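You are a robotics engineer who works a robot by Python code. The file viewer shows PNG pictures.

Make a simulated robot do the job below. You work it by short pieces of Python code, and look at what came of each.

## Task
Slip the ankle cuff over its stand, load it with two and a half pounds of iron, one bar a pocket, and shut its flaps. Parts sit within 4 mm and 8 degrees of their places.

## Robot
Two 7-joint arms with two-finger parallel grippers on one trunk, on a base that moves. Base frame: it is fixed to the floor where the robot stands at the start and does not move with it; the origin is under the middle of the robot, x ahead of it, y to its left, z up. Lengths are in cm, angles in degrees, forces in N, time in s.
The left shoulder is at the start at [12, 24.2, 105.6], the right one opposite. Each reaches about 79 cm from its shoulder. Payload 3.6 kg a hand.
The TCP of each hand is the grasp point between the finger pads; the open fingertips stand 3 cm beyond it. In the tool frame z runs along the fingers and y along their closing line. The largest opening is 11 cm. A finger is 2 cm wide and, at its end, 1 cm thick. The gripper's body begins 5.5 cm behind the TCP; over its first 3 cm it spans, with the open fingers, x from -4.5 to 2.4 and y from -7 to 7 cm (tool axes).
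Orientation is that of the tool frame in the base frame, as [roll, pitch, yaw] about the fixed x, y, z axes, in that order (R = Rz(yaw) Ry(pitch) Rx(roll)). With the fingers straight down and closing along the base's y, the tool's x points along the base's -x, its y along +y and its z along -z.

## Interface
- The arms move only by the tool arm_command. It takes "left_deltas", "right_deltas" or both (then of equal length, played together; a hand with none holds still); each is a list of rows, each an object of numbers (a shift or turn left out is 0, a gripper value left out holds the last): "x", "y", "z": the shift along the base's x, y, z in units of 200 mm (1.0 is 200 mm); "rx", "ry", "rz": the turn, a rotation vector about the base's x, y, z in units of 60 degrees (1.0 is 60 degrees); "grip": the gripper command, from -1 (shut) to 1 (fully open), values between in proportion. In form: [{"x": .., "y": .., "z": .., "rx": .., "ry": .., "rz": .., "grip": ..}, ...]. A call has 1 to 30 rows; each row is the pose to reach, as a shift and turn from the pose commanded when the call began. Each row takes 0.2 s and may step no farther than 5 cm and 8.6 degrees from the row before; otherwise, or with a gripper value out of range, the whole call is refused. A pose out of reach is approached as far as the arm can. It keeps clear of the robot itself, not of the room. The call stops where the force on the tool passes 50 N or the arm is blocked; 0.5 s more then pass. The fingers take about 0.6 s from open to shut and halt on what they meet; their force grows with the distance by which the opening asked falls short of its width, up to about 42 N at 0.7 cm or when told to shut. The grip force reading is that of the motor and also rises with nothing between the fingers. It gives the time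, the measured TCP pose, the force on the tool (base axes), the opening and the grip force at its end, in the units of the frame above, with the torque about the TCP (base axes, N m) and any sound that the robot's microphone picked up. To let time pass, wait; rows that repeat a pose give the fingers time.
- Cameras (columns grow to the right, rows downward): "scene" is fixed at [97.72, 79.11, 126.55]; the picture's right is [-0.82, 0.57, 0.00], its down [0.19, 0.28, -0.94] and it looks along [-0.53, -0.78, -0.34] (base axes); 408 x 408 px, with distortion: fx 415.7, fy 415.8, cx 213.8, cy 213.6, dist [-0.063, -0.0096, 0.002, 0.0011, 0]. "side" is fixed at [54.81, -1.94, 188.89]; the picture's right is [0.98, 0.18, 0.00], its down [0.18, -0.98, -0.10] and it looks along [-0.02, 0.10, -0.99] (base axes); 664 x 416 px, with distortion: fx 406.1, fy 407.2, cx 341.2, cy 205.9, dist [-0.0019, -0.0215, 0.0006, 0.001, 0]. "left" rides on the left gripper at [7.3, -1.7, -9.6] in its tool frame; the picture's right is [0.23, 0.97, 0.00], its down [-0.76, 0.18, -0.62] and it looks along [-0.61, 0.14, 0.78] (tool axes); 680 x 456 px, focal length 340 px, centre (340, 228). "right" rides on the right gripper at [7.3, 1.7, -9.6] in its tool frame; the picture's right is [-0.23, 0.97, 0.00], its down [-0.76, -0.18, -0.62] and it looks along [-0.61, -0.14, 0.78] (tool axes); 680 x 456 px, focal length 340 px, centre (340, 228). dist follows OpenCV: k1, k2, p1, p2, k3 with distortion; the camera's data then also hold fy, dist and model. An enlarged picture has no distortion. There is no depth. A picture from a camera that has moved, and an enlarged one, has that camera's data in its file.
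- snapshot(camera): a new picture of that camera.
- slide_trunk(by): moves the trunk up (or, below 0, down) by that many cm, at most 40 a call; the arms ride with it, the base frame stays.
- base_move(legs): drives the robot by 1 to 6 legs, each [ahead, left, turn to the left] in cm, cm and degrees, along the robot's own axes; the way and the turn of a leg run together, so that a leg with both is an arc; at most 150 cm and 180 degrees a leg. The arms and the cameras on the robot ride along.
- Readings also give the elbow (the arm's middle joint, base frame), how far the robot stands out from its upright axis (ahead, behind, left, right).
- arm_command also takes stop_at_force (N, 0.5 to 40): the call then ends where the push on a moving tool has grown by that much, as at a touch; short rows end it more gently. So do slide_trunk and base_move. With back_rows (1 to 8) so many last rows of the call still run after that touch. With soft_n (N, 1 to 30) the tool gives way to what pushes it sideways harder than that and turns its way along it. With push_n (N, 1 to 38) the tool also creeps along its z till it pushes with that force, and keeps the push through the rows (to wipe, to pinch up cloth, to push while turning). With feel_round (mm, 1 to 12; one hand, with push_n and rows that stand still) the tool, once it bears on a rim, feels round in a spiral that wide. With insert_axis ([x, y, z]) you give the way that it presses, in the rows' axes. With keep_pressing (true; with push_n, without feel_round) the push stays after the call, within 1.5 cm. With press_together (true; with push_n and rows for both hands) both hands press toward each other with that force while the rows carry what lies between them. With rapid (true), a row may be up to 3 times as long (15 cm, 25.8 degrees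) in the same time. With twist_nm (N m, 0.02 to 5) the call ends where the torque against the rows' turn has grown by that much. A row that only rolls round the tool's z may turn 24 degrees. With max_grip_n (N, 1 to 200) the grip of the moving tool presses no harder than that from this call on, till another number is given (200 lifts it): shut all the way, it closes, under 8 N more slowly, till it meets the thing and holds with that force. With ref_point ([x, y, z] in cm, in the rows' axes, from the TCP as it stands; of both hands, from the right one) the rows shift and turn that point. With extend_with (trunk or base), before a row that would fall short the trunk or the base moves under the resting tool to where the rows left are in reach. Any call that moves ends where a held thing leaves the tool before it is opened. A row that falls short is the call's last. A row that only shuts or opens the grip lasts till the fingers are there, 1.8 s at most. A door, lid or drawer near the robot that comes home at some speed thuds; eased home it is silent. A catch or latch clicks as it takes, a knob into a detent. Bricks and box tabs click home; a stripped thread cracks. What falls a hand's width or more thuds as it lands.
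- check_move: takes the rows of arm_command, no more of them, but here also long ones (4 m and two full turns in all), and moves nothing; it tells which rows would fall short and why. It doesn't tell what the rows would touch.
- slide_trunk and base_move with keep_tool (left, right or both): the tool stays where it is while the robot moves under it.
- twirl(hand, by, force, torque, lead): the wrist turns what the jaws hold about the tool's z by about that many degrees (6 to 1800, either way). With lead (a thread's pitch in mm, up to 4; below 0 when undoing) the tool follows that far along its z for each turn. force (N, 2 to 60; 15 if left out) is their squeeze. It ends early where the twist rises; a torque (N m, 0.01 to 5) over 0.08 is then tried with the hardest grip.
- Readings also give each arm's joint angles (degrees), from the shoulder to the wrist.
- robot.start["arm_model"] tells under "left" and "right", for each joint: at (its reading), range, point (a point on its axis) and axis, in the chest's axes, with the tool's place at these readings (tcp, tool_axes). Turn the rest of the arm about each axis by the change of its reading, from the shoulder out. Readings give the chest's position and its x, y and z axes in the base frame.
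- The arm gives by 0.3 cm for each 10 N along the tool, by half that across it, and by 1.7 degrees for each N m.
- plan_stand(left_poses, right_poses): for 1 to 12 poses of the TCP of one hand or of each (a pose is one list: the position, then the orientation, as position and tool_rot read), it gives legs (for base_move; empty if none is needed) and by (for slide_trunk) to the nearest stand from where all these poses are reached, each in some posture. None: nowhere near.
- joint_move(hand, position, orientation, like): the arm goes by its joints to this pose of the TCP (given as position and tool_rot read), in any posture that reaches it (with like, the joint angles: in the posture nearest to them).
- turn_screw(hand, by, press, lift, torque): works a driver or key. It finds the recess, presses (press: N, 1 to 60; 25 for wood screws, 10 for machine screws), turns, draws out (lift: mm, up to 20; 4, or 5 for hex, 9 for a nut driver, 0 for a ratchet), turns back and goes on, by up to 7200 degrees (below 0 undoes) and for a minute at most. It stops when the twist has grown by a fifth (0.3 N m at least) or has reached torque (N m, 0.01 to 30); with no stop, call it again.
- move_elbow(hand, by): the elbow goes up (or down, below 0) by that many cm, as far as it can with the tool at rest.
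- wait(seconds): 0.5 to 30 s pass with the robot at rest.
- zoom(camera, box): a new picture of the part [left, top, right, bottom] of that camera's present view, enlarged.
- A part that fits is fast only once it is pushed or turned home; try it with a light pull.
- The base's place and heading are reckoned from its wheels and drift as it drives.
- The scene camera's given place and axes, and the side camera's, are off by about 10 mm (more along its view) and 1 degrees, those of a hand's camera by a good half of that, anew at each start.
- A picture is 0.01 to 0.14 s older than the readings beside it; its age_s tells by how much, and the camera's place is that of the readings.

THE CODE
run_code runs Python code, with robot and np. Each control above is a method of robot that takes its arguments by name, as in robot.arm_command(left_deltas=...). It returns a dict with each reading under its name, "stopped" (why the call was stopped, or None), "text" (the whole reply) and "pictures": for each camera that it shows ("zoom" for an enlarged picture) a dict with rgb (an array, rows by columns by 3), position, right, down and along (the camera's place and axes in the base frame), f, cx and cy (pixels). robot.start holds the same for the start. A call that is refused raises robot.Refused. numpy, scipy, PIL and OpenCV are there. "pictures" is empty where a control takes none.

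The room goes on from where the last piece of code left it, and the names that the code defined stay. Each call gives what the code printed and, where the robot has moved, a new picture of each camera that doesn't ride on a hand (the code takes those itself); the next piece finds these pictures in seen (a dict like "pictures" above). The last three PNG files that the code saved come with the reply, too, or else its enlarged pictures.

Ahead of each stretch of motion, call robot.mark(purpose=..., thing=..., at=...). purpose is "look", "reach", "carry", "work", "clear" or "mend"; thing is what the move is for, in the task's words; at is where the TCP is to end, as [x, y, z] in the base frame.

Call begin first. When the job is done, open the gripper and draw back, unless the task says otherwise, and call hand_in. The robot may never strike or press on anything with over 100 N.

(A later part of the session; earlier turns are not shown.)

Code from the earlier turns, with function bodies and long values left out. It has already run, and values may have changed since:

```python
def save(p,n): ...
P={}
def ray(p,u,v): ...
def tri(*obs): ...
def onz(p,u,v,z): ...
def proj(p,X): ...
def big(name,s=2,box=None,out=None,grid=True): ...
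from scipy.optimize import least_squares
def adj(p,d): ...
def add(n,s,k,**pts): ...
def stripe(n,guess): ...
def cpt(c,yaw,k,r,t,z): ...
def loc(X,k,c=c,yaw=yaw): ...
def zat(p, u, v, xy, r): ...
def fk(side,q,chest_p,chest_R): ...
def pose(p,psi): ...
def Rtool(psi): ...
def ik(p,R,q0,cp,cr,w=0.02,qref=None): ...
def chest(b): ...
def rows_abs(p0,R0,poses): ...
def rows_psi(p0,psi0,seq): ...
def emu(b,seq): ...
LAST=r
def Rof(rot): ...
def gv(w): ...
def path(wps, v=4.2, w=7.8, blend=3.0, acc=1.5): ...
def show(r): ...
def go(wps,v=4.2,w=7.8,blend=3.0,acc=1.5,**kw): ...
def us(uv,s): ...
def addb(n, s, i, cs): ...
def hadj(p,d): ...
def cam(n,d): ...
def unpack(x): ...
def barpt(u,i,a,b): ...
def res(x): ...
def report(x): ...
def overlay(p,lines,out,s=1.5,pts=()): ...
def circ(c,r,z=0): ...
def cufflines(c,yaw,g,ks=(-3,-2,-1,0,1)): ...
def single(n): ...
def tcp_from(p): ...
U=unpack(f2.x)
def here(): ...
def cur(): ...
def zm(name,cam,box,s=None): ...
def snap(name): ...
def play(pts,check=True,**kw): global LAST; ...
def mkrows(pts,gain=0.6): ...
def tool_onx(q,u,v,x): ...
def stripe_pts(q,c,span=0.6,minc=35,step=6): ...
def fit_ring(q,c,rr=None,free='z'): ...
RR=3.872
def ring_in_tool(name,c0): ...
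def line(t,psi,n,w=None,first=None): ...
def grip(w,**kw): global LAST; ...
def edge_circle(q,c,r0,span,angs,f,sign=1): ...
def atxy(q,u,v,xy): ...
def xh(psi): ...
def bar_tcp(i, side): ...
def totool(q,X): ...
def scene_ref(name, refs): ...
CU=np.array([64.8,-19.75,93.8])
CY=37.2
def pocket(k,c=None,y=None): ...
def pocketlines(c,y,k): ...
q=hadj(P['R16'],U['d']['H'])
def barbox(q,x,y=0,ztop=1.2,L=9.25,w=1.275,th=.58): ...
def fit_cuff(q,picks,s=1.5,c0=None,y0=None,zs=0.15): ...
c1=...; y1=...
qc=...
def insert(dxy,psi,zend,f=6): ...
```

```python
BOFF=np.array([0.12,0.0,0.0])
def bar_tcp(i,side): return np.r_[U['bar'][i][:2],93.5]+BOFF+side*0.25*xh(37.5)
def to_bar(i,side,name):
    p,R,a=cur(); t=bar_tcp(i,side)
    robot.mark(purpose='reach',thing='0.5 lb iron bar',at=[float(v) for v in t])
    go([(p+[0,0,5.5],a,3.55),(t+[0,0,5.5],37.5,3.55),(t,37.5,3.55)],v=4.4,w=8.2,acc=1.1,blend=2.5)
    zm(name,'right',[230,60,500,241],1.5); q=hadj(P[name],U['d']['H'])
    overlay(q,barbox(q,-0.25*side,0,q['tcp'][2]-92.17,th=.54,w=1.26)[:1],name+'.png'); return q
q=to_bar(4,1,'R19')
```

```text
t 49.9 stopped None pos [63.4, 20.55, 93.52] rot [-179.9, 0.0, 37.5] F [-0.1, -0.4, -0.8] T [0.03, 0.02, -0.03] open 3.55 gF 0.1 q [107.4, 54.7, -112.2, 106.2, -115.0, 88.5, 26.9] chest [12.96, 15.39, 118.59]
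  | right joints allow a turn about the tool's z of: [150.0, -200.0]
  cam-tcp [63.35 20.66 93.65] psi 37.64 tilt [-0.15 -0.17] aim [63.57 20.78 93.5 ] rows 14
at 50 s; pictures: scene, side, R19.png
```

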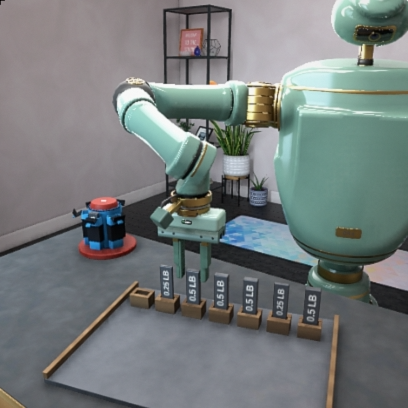

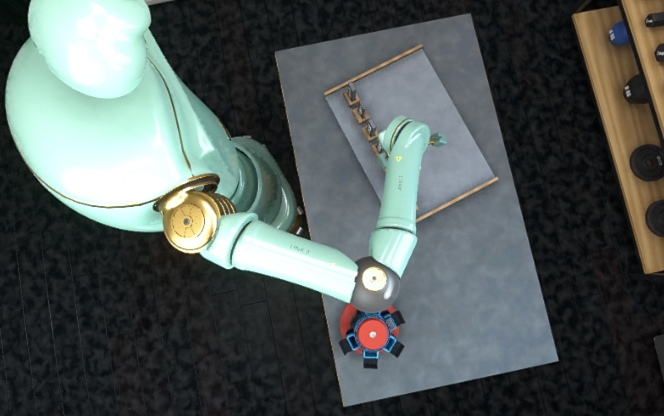

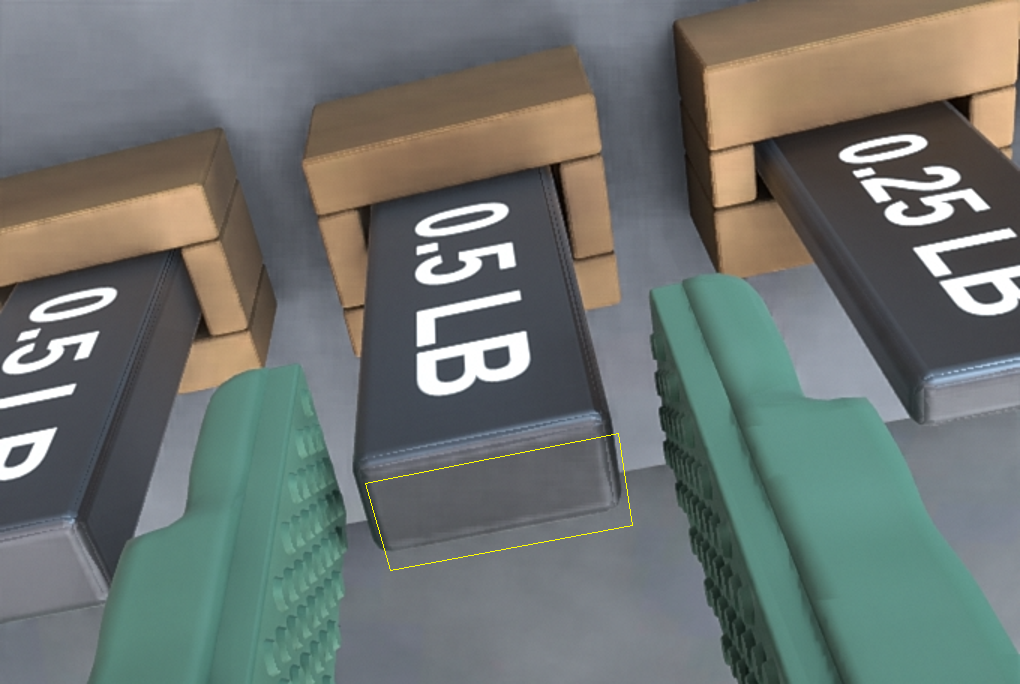

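```python
CU,CY=c1.copy(),y1
def pick(q,corners,side,ztool=1.35):
    T=totool(q,[onz(q,*us(uv,1.5),92.17) for uv in corners]); m=T.mean(0); print('bar in tool',m,'w',(T[1]-T[0])[:2],(T[2]-T[3])[:2])
    p,R,a=cur(); d=np.array([m[0]+0.25*side,m[1],m[2]-ztool]); t=p+R@d
    assert np.linalg.norm(d)<0.6
    play([(t,37.5,None),(t,37.5,0.0)]); assert 2.4<LAST['right_opening']<2.7
def carry(k,side,name,via=None):
    p,R,a=cur(); ang=CY+60*k; psi=ang if side>0 else (ang+180+180)%360-180
    t=pocket(k)+0.25*xh(ang); t[2]=105.0
    robot.mark(purpose='carry',thing='0.5 lb iron bar',at=[float(t[0]),float(t[1]),95.4])
    if via is None: via=t+[0.3,4,1.8]
    go([(p+[0,0,13.0],a),(via,psi),(t,psi)],v=4.2,w=8.0,acc=1.1,blend=3.5)
    zm(name,'right',[215,20,515,221] if side>0 else [195,0,535,228],1.5); zm('C'+name[1:],'scene',[62,165,152,255],2)
    q=hadj(P[name],U['d']['H']); overlay(q,cufflines(CU,CY,U['g'])+pocketlines(CU,CY,k)+barbox(q,-.25*side,0,1.35,9.15,th=.54,w=1.26),'z1.png'); return q
pick(q,[(354,466),(610,413),(621,503),(380,551)],1)
q=carry(-1,1,'R20',via=pocket(-1)+[1.2,4,14.6])
```

```text
bar in tool [-0.   -0.06  1.48] w [0.02 2.53] [0.03 2.5 ]
t 50.6 stopped None pos [63.63, 20.77, 93.58] rot [-179.9, 0.0, 37.5] F [-0.3, 0.1, 0.6] T [-0.01, 0.02, 0.04] open 2.53 gF 42.2 q [107.1, 54.2, -112.1, 105.3, -114.8, 88.3, 26.6] chest [12.95, 15.38, 118.59]
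  | right joints allow a turn about the tool's z of: [150.0, -200.0]
  cam-tcp [63.56 20.86 93.43] psi 37.6 tilt [-0.21 -0.1 ] aim [63.51 20.86 93.52] rows 2
t 54.5 stopped None pos [69.68, -21.79, 104.84] rot [179.9, -0.2, -23.1] F [0.6, 0.4, -2.5] T [-0.02, -0.03, 0.0] open 2.53 gF 42.4 q [112.7, 111.0, -89.6, 95.2, -142.4, 131.6, -1.3] chest [12.71, 15.25, 119.43]
  | right joints allow a turn about the tool's z of: [190.0, -180.0]
  cam-tcp [ 69.55 -21.86 104.9 ] psi -22.98 tilt [ 0.03 -0.28] aim [ 69.58 -21.74 105.  ] rows 17
at 54 s; pictures: scene, side, R20.png, C20.png, z1.png
```

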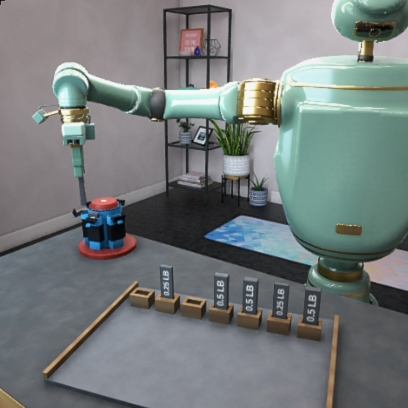

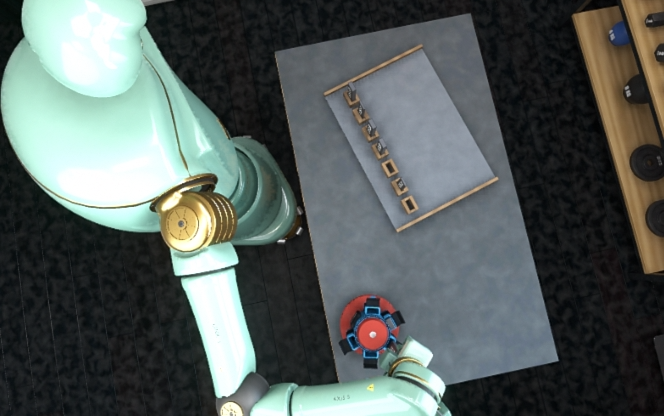

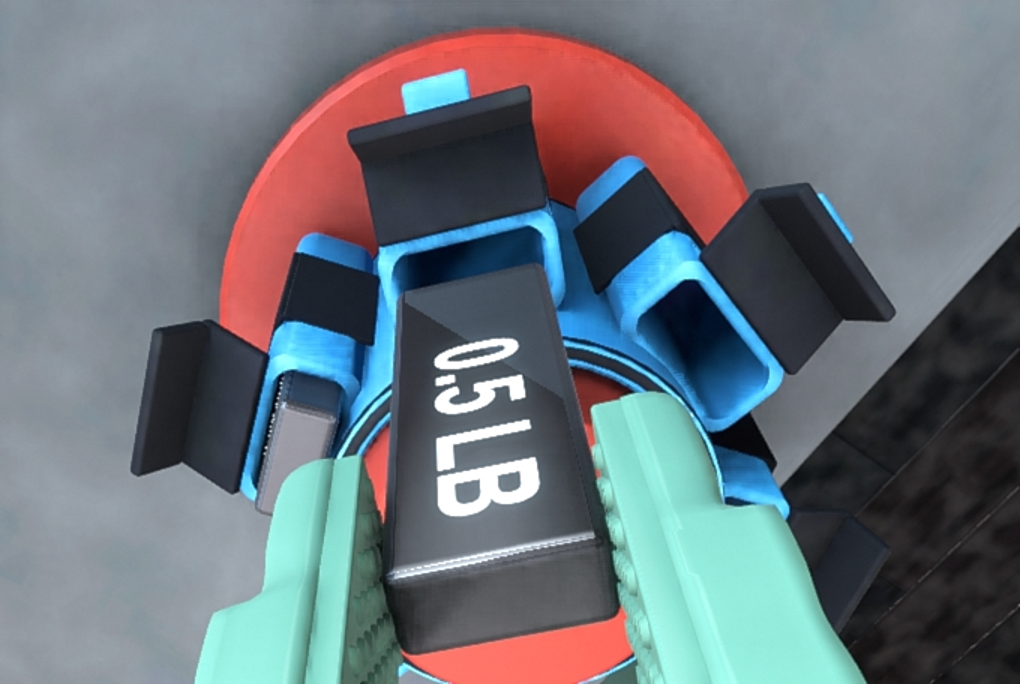

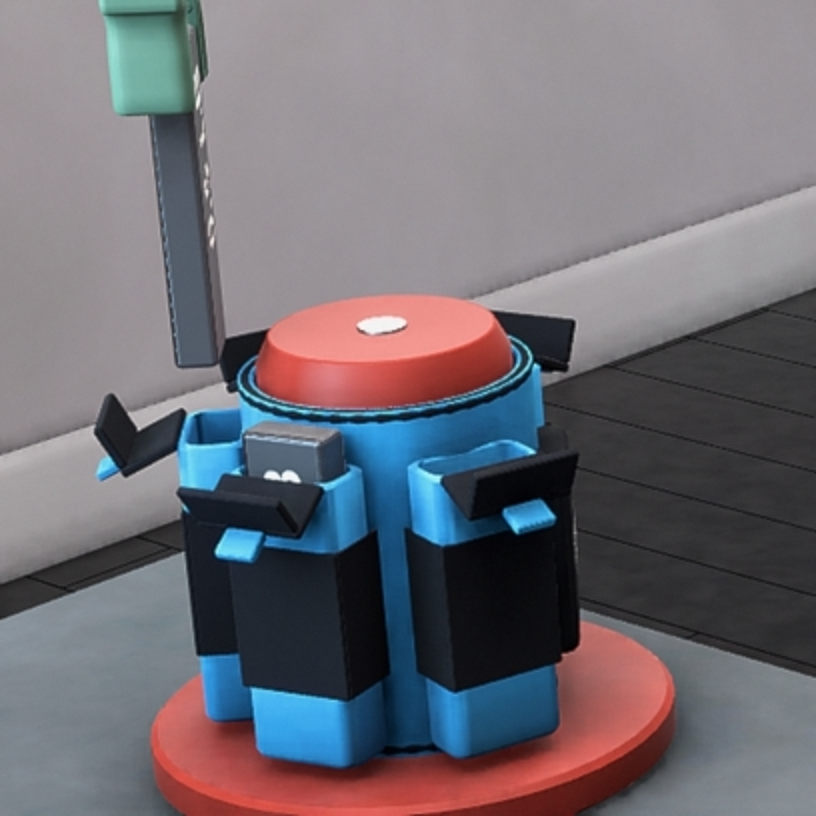

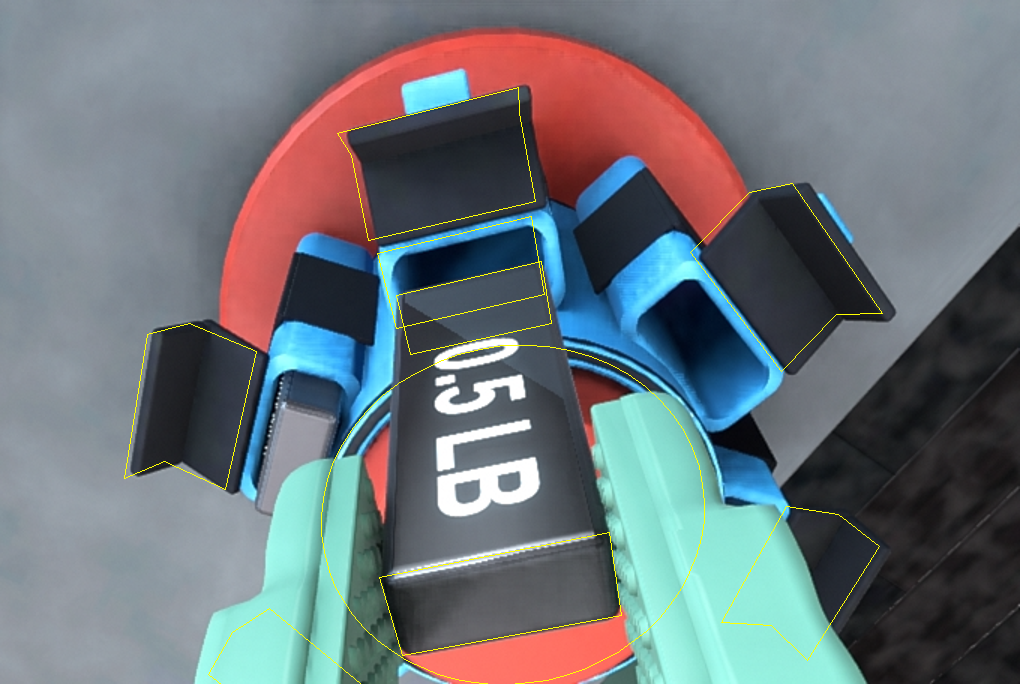

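```python
c1,y1=fit_cuff(q,{-1:dict(Ap=(379,247),Am=(548,206),Cp=(350,135),Cm=(529,90),Dp=(403,86),Dm=(464,70)),0:dict(Am=(268,355),Ap=(236,493)),-2:dict(Ap=(701,256),Am=(793,375),Cp=(808,186),Cm=(892,316),Bp=(759,197),Bm=(843,320)),-3:dict(Ap=(791,511),Cp=(887,551))})
def correction(q,k,c1,y1,edge,ztool,side,lips=()):
    E=[onz(q,*us(uv,1.5),q['tcp'][2]-ztool-9.12) for uv in edge]; print('bar edge in tool',totool(q,E)); m=loc(np.mean(E,0),k,c1,y1); print('bar edge in cuff',m,[loc(e,k,c1,y1) for e in E])
    for uv in lips: print(' lip',loc(onz(q,*us(uv,1.5),c1[2]-1.5),k,c1,y1))
    dr=4.76+side*0.54-m[0]; dt=-m[1]; ang=y1+60*k; d=dr*xh(ang)+dt*xh(ang+90); print('dr',dr,'dt',dt,d); return d
d=correction(q,-1,c1,y1,[(399,295),(544,262)],1.26,1,lips=[(465,241),(395,283),(544,250)])
```

```text
cuff [ 64.78 -19.9   93.74  37.03] rms px 1.09
bar edge in tool [[ 0.32 -1.2  10.38]
 [ 0.31  1.3  10.39]]
bar edge in cuff [ 5.49 -0.03  0.77] [array([5.5 , 1.22, 0.77]), array([ 5.49, -1.28,  0.77])]
 lip [ 5.46  0.   -1.5 ]
 lip [ 5.01  1.45 -1.5 ]
 lip [ 4.98 -1.39 -1.5 ]
dr -0.19448548593805448 dt 0.033992955170082384 [-0.17  0.11  0.  ]
at 54 s; pictures: none, as the robot has not moved
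```

```python
insert(d,y1-60,95.5)
zm('R21','right',[190,70,540,305],1.5); zm('C21','scene',[70,180,140,250],2);
```

```text
t 58.8 stopped None pos [69.54, -21.67, 95.45] rot [-179.8, -0.4, -23.1] F [-0.1, -1.6, -1.6] T [-0.05, -0.01, 0.0] open 2.53 gF 42.2 q [118.1, 114.1, -107.3, 96.5, -134.0, 111.2, 10.5] chest [12.79, 15.39, 118.71]
  | right joints allow a turn about the tool's z of: [180.0, -190.0]
  cam-tcp [ 69.53 -21.6   95.32] psi -22.94 tilt [0.31 0.04] aim [ 69.38 -21.75  95.5 ] rows 13
at 59 s; pictures: scene, side, R21.png, C21.png
```

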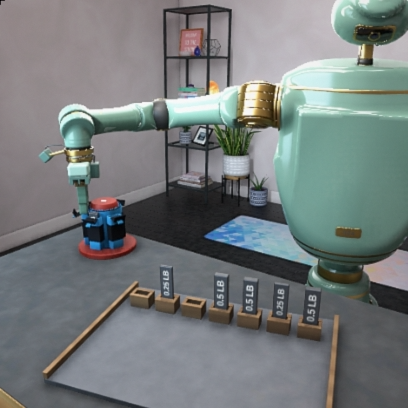

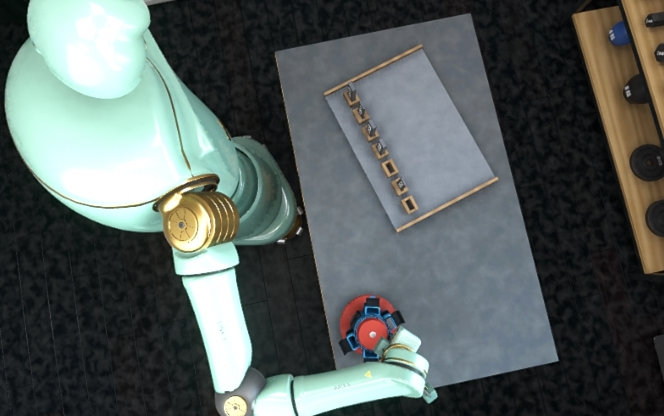

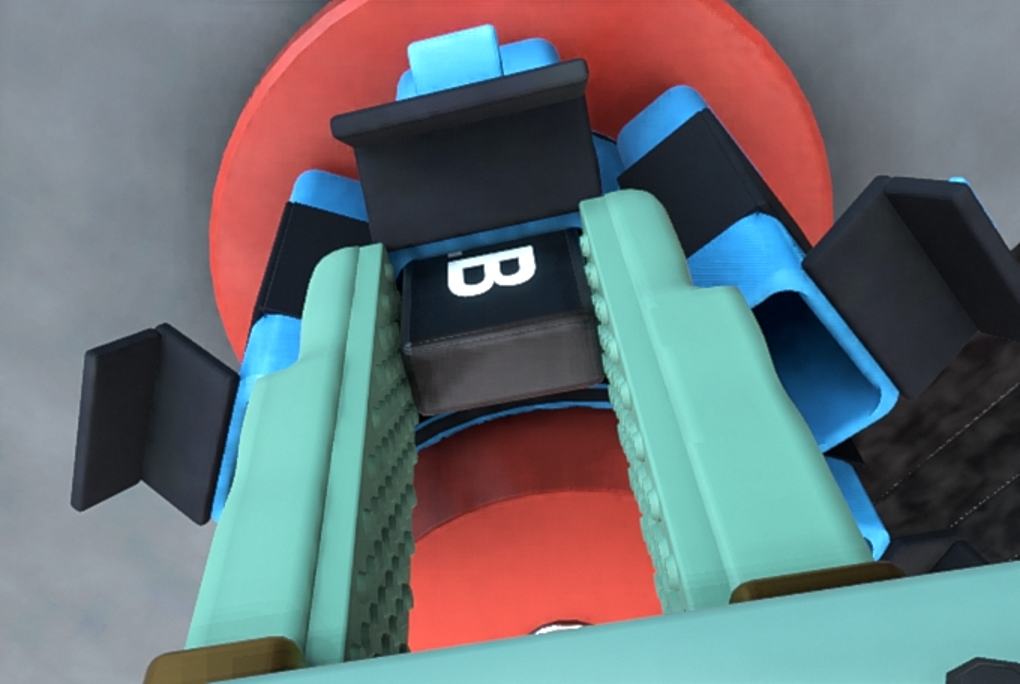

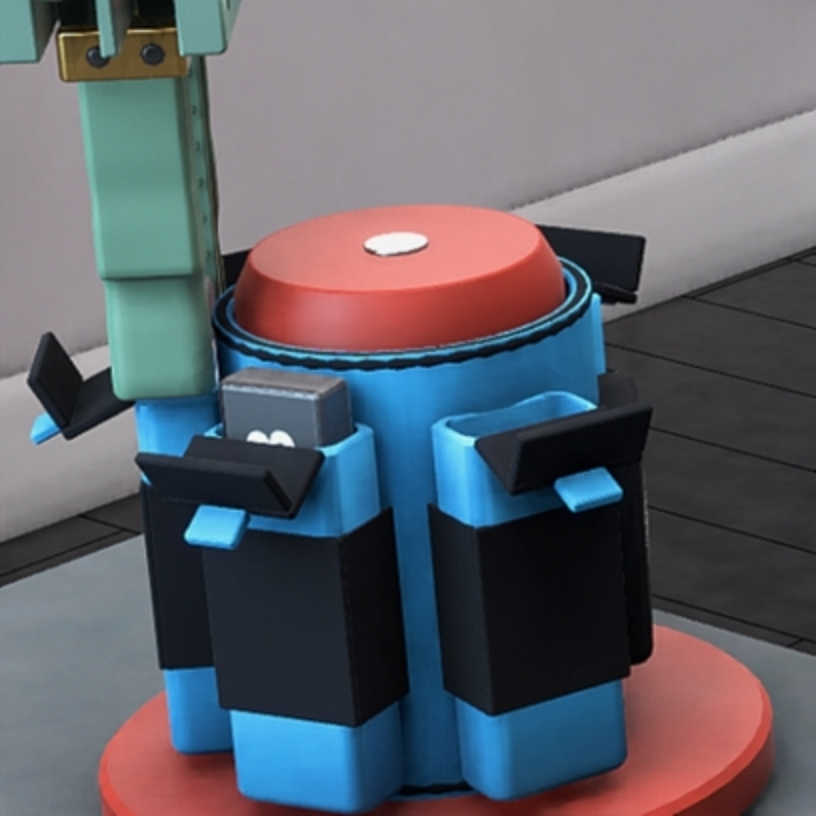

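```python
robot.mark(purpose='clear',thing='0.5 lb iron bar',at=[69.5,-21.6,100.5])
grip(3.55)
q=to_bar(3,-1,'R22')
zm('S22','side',[335,295,411,371],1.5); zm('C22','scene',[70,180,140,250],2);
```

```text
t 59.4 stopped None pos [69.47, -21.59, 95.58] rot [-179.8, -0.4, -23.1] F [0.8, 0.0, -0.8] T [0.01, 0.01, 0.02] open 3.54 gF 0.1 q [118.0, 114.0, -107.2, 96.6, -134.0, 111.3, 10.5] chest [12.79, 15.4, 118.72]
  | right joints allow a turn about the tool's z of: [180.0, -190.0]
t 63.2 stopped None pos [59.94, 24.67, 93.52] rot [179.9, 0.0, 37.5] F [0.1, -0.8, 0.7] T [-0.01, 0.0, -0.02] open 3.54 gF 0.2 q [102.8, 48.5, -106.0, 106.9, -118.3, 91.9, 33.2] chest [12.88, 15.35, 118.42]
  | right joints allow a turn about the tool's z of: [170.0, -210.0]
  cam-tcp [59.97 24.57 93.41] psi 37.75 tilt [-0.23 -0.07] aim [59.9  24.72 93.5 ] rows 16
at 63 s; pictures: scene, side, R22.png, S22.png, C22.png
```

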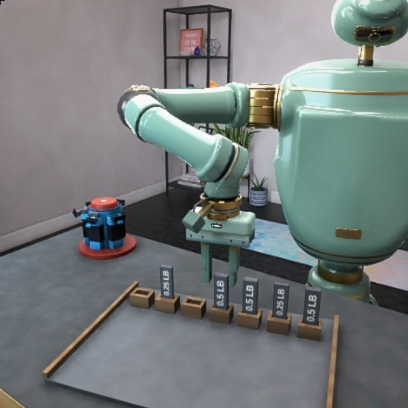

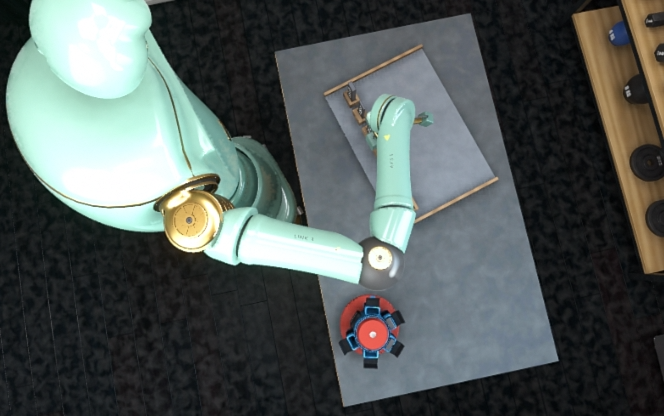

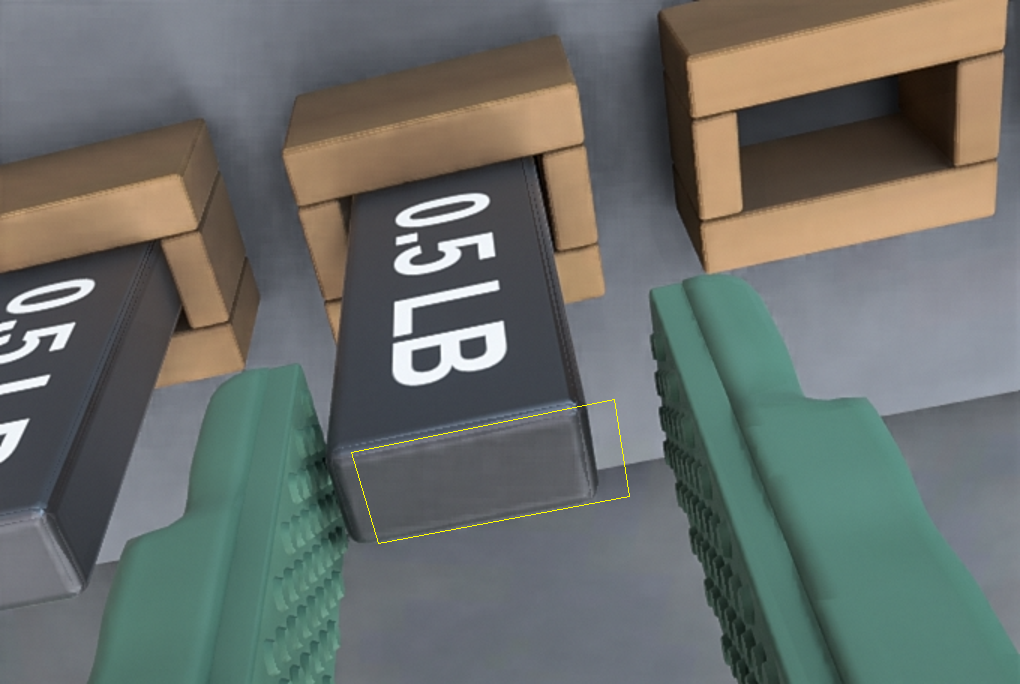

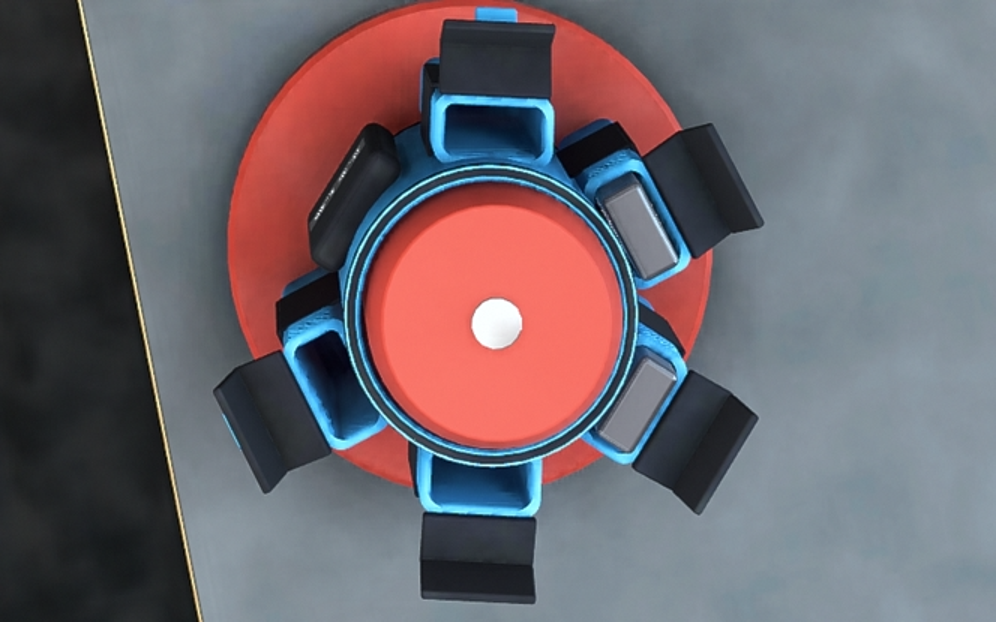

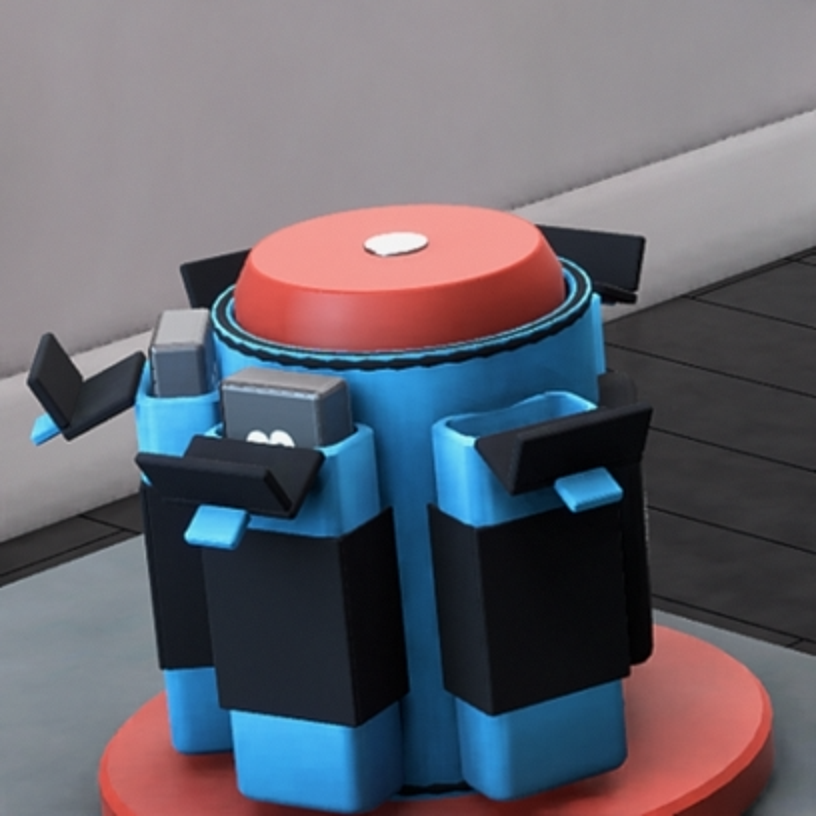

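```python
CU=np.array([64.85,-19.82,93.73]); CY=37.1
pick(q,[(327,450),(583,401),(598,497),(353,545)],-1,ztool=1.4)
q=carry(-2,-1,'R23',via=pocket(-2)+[0.0,1.2,15.6])
```

```text
bar in tool [ 0.31 -0.27  1.24] w [-0.02  2.45] [0.02 2.48]
t 63.9 stopped None pos [60.01, 24.86, 93.64] rot [-179.9, -0.5, 37.6] F [-0.6, -0.7, -1.2] T [-0.06, -0.02, 0.0] open 2.53 gF 42.1 q [102.9, 48.3, -105.8, 107.2, -118.6, 91.8, 33.7] chest [12.9, 15.36, 118.42]
  | right joints allow a turn about the tool's z of: [160.0, -210.0]
  cam-tcp [59.94 24.85 93.63] psi 37.75 tilt [0.21 0.27] aim [59.85 24.82 93.57] rows 2
t 67.9 stopped None pos [65.51, -24.83, 104.79] rot [179.9, -0.4, 96.3] F [-0.1, -0.2, -1.9] T [0.01, -0.03, -0.02] open 2.53 gF 41.7 q [99.9, 120.4, -80.5, 100.7, -132.5, 125.3, -120.0] chest [12.94, 15.35, 118.58]
  | right joints allow a turn about the tool's z of: [310.0, -60.0]
  cam-tcp [ 65.5  -24.86 104.91] psi 96.51 tilt [0.02 0.32] aim [ 65.47 -24.81 105.  ] rows 18
at 68 s; pictures: scene, side, R23.png, C23.png, z1.png
```

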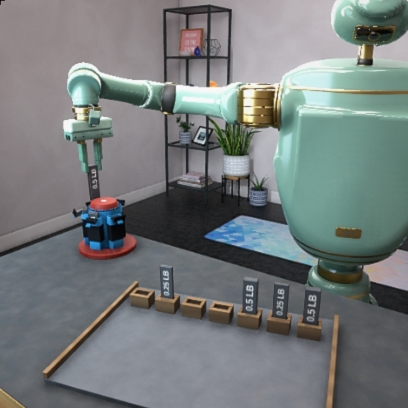

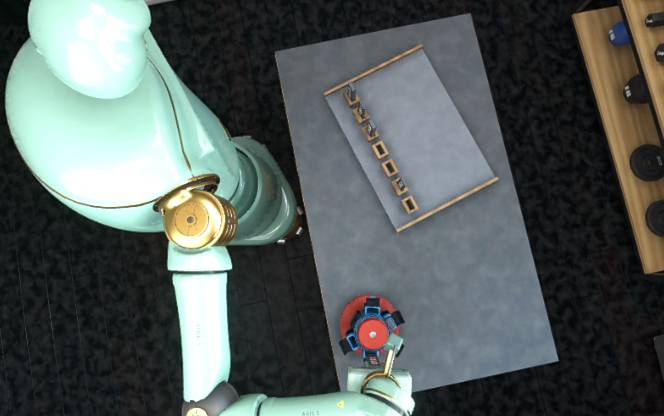

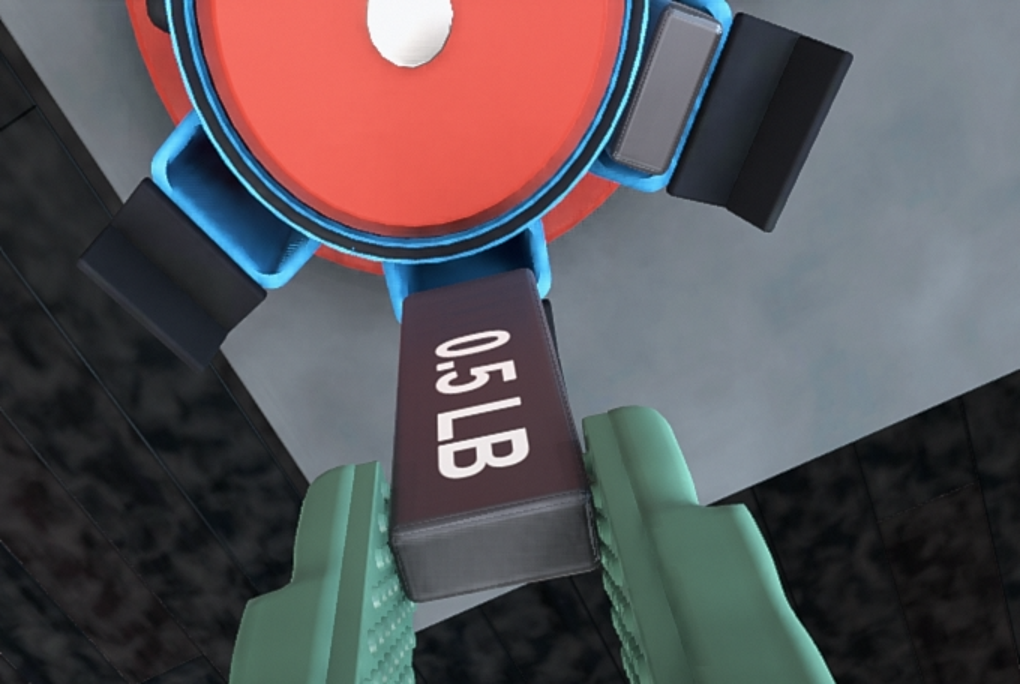

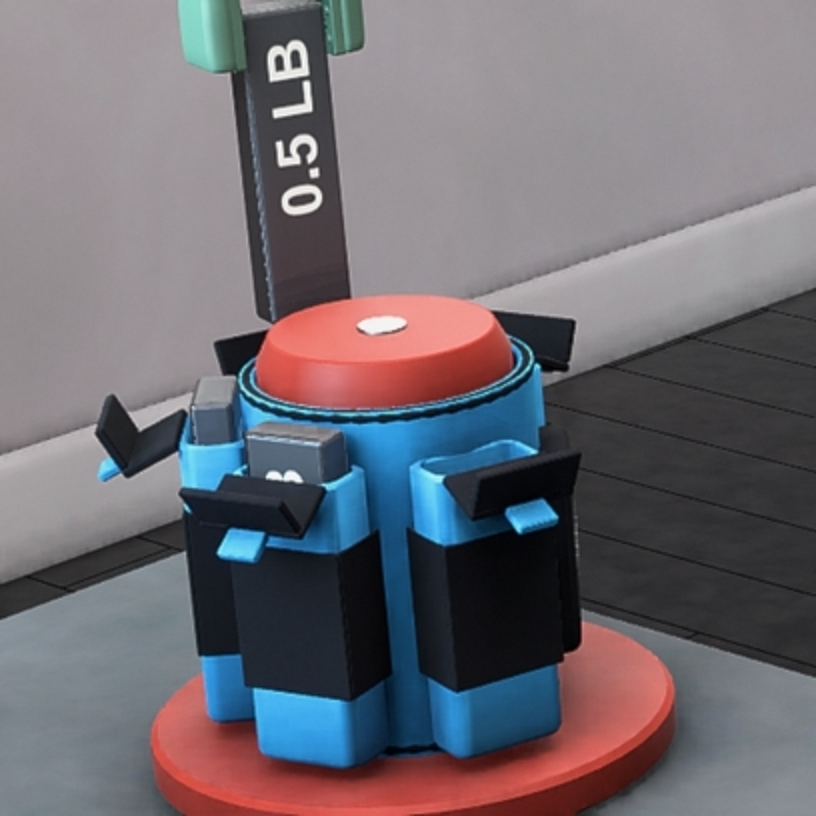

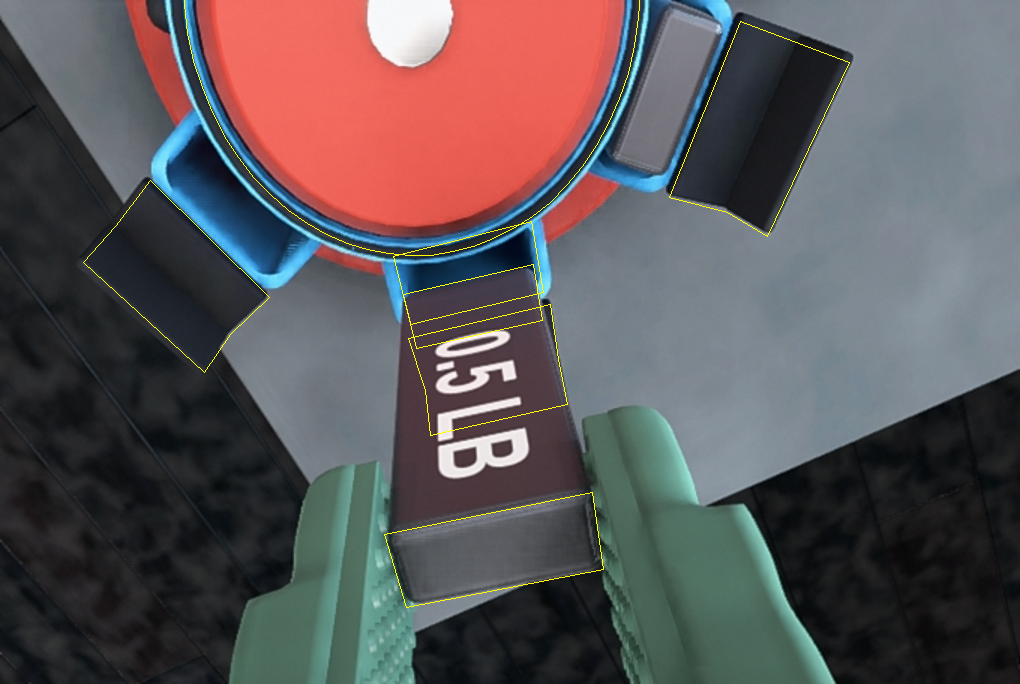

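```python
c1,y1=fit_cuff(q,{-1:dict(Ap=(738,13),Am=(668,193),Cp=(851,56),Cm=(769,230),Bp=(801,36),Bm=(726,207)),-3:dict(Ap=(266,292),Am=(148,178),Cp=(203,367),Cm=(82,260),Bp=(228,333)),-2:dict(Ap=(549,299))})
print(fit_ring(q,c1,rr=RR)[::2])
d=correction(q,-2,c1,y1,[(404,295),(531,267)],1.45,-1,lips=[(399,280),(532,250)])
print(totool(q,[onz(q,*us(uv,1.5),q['tcp'][2]-1.45) for uv in [(389,532),(589,490),(599,567),(409,604)]]))
```

```text
cuff [ 64.81 -19.72  93.75  37.33] rms px 0.77
(array([ 64.78, -19.71,  93.88]), (31, 31, 0.004))
bar edge in tool [[ 0.76 -1.26 10.57]
 [ 0.73  1.21 10.58]]
bar edge in cuff [4.38 0.02 0.59] [array([ 4.35, -1.21,  0.59]), array([4.41, 1.25, 0.59])]
 lip [ 4.63 -1.45 -1.5 ]
 lip [ 4.7   1.38 -1.5 ]
dr -0.16027416689163942 dt -0.02117700023237612 [-0.04  0.16 -0.  ]
[[ 0.76 -1.22  1.45]
 [ 0.78  1.23  1.46]
 [-0.3   1.21  1.45]
 [-0.31 -1.23  1.45]]
at 68 s; pictures: none, as the robot has not moved
```

```python
insert(d,y1+60,95.55)
zm('R24','right',[190,20,540,255],1.5); zm('C24','scene',[70,180,140,250],2);
```

```text
t 72.2 stopped None pos [65.43, -24.74, 95.57] rot [179.9, 0.3, 97.5] F [0.4, -0.4, -2.9] T [0.08, -0.04, 0.01] open 2.53 gF 42.1 q [109.4, 122.1, -100.5, 102.2, -131.4, 109.3, -112.0] chest [12.86, 15.35, 118.42]
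  | right joints allow a turn about the tool's z of: [300.0, -70.0]
  cam-tcp [ 65.43 -24.62  95.56] psi 97.59 tilt [ 0.18 -0.36] aim [ 65.46 -24.7   95.55] rows 13
at 72 s; pictures: scene, side, R24.png, C24.png
```

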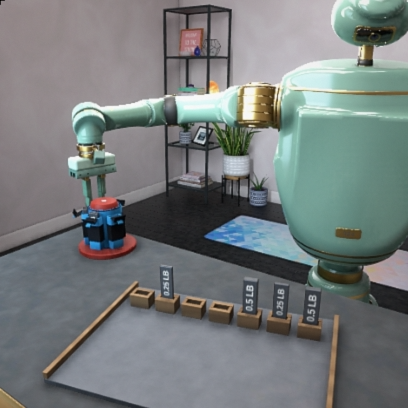

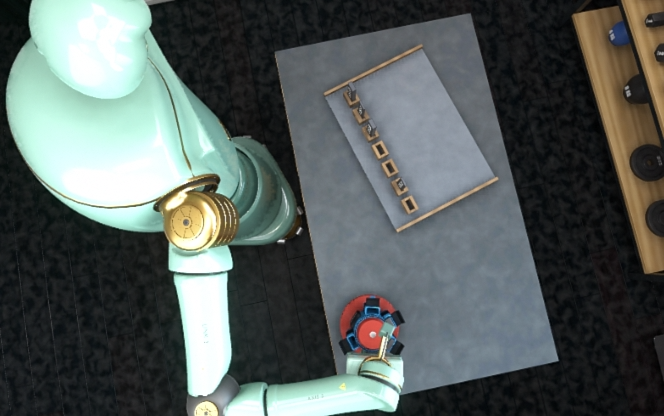

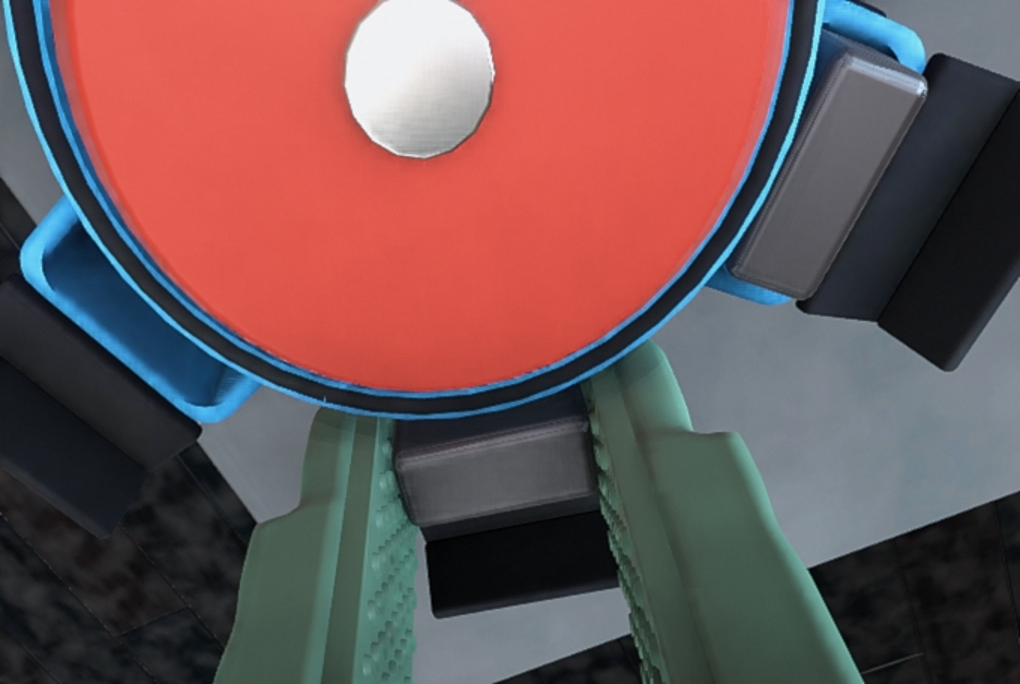

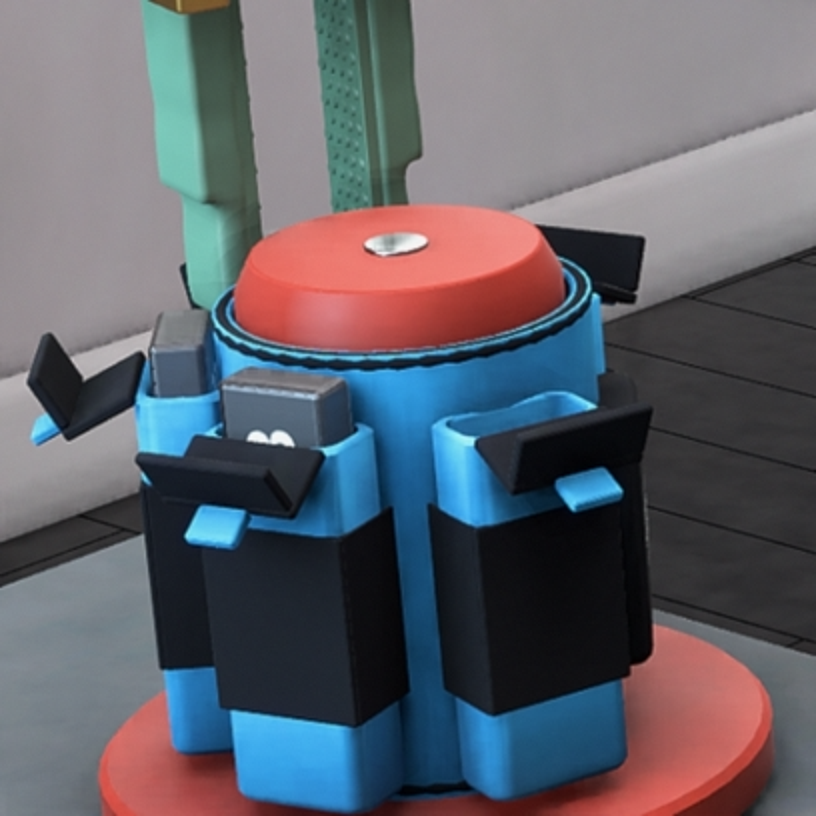

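```python
def to_bar(i,side,name,w=3.9):
    p,R,a=cur(); t=bar_tcp(i,side)
    robot.mark(purpose='reach',thing='0.5 lb iron bar',at=[float(v) for v in t])
    go([(p+[0,0,5.8],a,None),(t+[0,0,5.5],37.5,w),(t,37.5,w)],v=4.4,w=8.2,acc=1.1,blend=2.5)
    zm(name,'right',[230,60,500,241],1.5); q=hadj(P[name],U['d']['H'])
    overlay(q,barbox(q,-0.25*side,0,q['tcp'][2]-92.17,th=.54,w=1.26)[:1],name+'.png'); return q
robot.mark(purpose='clear',thing='0.5 lb iron bar',at=[65.4,-24.6,101])
grip(3.55); BOFF=np.array([0.06,0.12,0])
q=to_bar(2,-1,'R25')
zm('S25','side',[335,295,411,371],1.5);
```

```text
t 72.9 stopped None pos [65.4, -24.69, 95.55] rot [179.9, 0.3, 97.5] F [-0.5, -0.3, -0.9] T [-0.01, 0.01, 0.02] open 3.54 gF 0.1 q [109.3, 122.0, -100.5, 102.0, -131.3, 109.2, -112.2] chest [12.84, 15.36, 118.42]
  | right joints allow a turn about the tool's z of: [300.0, -70.0]
t 77.0 stopped None pos [56.6, 29.26, 93.55] rot [-179.8, 0.0, 37.4] F [0.0, 1.0, -0.4] T [0.03, -0.01, -0.02] open 3.93 gF 0.1 q [101.1, 39.6, -104.0, 104.4, -118.7, 92.4, 39.8] chest [12.78, 15.45, 118.76]
  | right joints allow a turn about the tool's z of: [160.0, -210.0]
  cam-tcp [56.6  29.33 93.61] psi 37.47 tilt [-0.23  0.12] aim [56.57 29.12 93.5 ] rows 18
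at 77 s; pictures: scene, side, R25.png, S25.png
```

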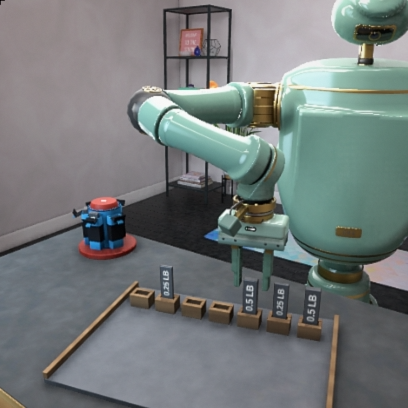

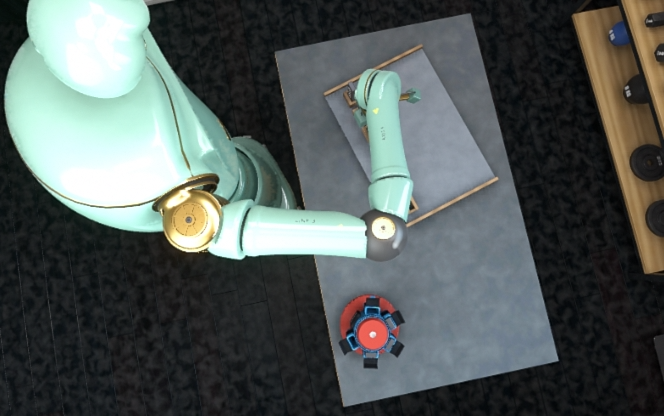

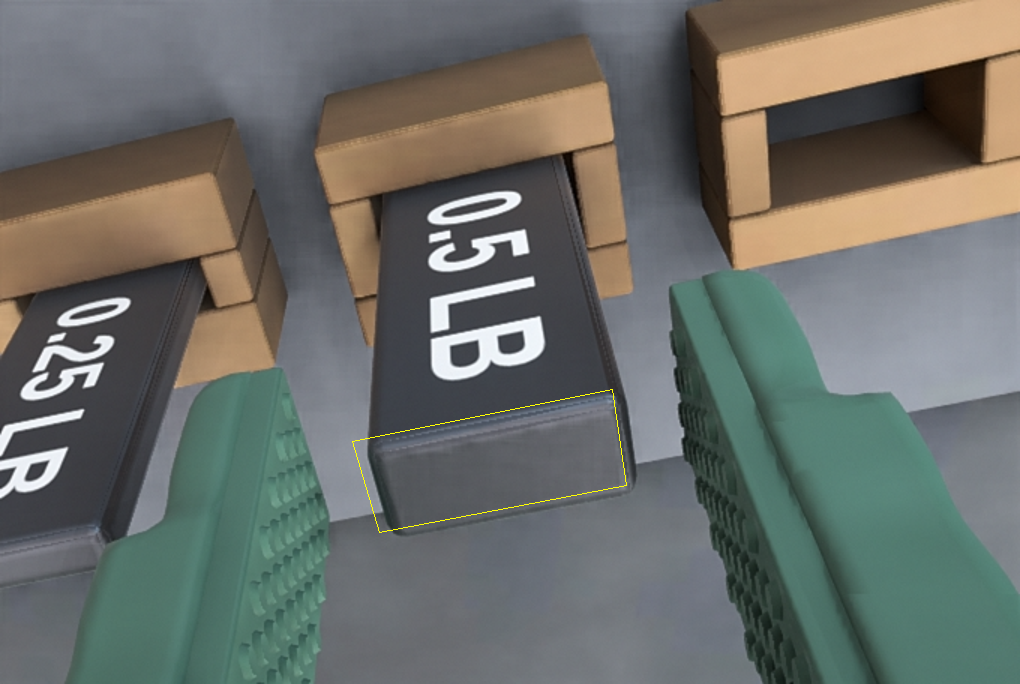

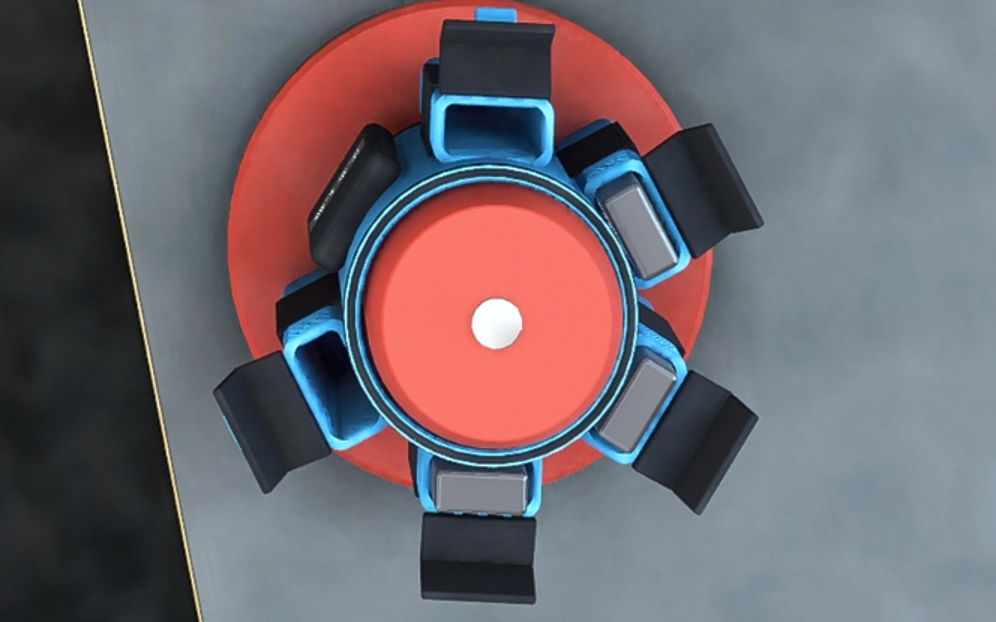

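```python
CU=np.array([64.83,-19.76,93.77]); CY=37.3
pick(q,[(369,446),(622,394),(637,487),(394,537)],-1,ztool=1.4)
q=carry(-3,-1,'R26',via=pocket(-3)+[-0.3,1.5,15.3])
```

```text
bar in tool [0.18 0.11 1.44] w [0.02 2.46] [0.05 2.49]
t 78.4 stopped None pos [56.72, 29.04, 93.52] rot [179.8, -0.2, 37.3] F [0.9, 0.6, -0.2] T [0.07, -0.01, 0.0] open 2.53 gF 42.3 q [101.2, 39.8, -104.2, 105.0, -119.1, 92.5, 40.2] chest [12.79, 15.45, 118.75]
  | right joints allow a turn about the tool's z of: [160.0, -220.0]
  cam-tcp [56.54 29.09 93.5 ] psi 37.53 tilt [0.2  0.08] aim [56.62 29.2  93.57] rows 2
t 82.7 stopped None pos [60.85, -22.69, 105.17] rot [179.7, -0.3, 37.4] F [0.1, 0.5, -2.2] T [0.01, 0.0, 0.0] open 2.53 gF 41.9 q [104.1, 126.8, -82.1, 114.0, -134.6, 128.8, -56.6] chest [12.69, 15.35, 119.2]
  | right joints allow a turn about the tool's z of: [250.0, -130.0]
  cam-tcp [ 60.76 -22.63 105.12] psi 37.55 tilt [ 0.25 -0.16] aim [ 60.83 -22.81 105.  ] rows 19
at 83 s; pictures: scene, side, R26.png, C26.png, z1.png
```

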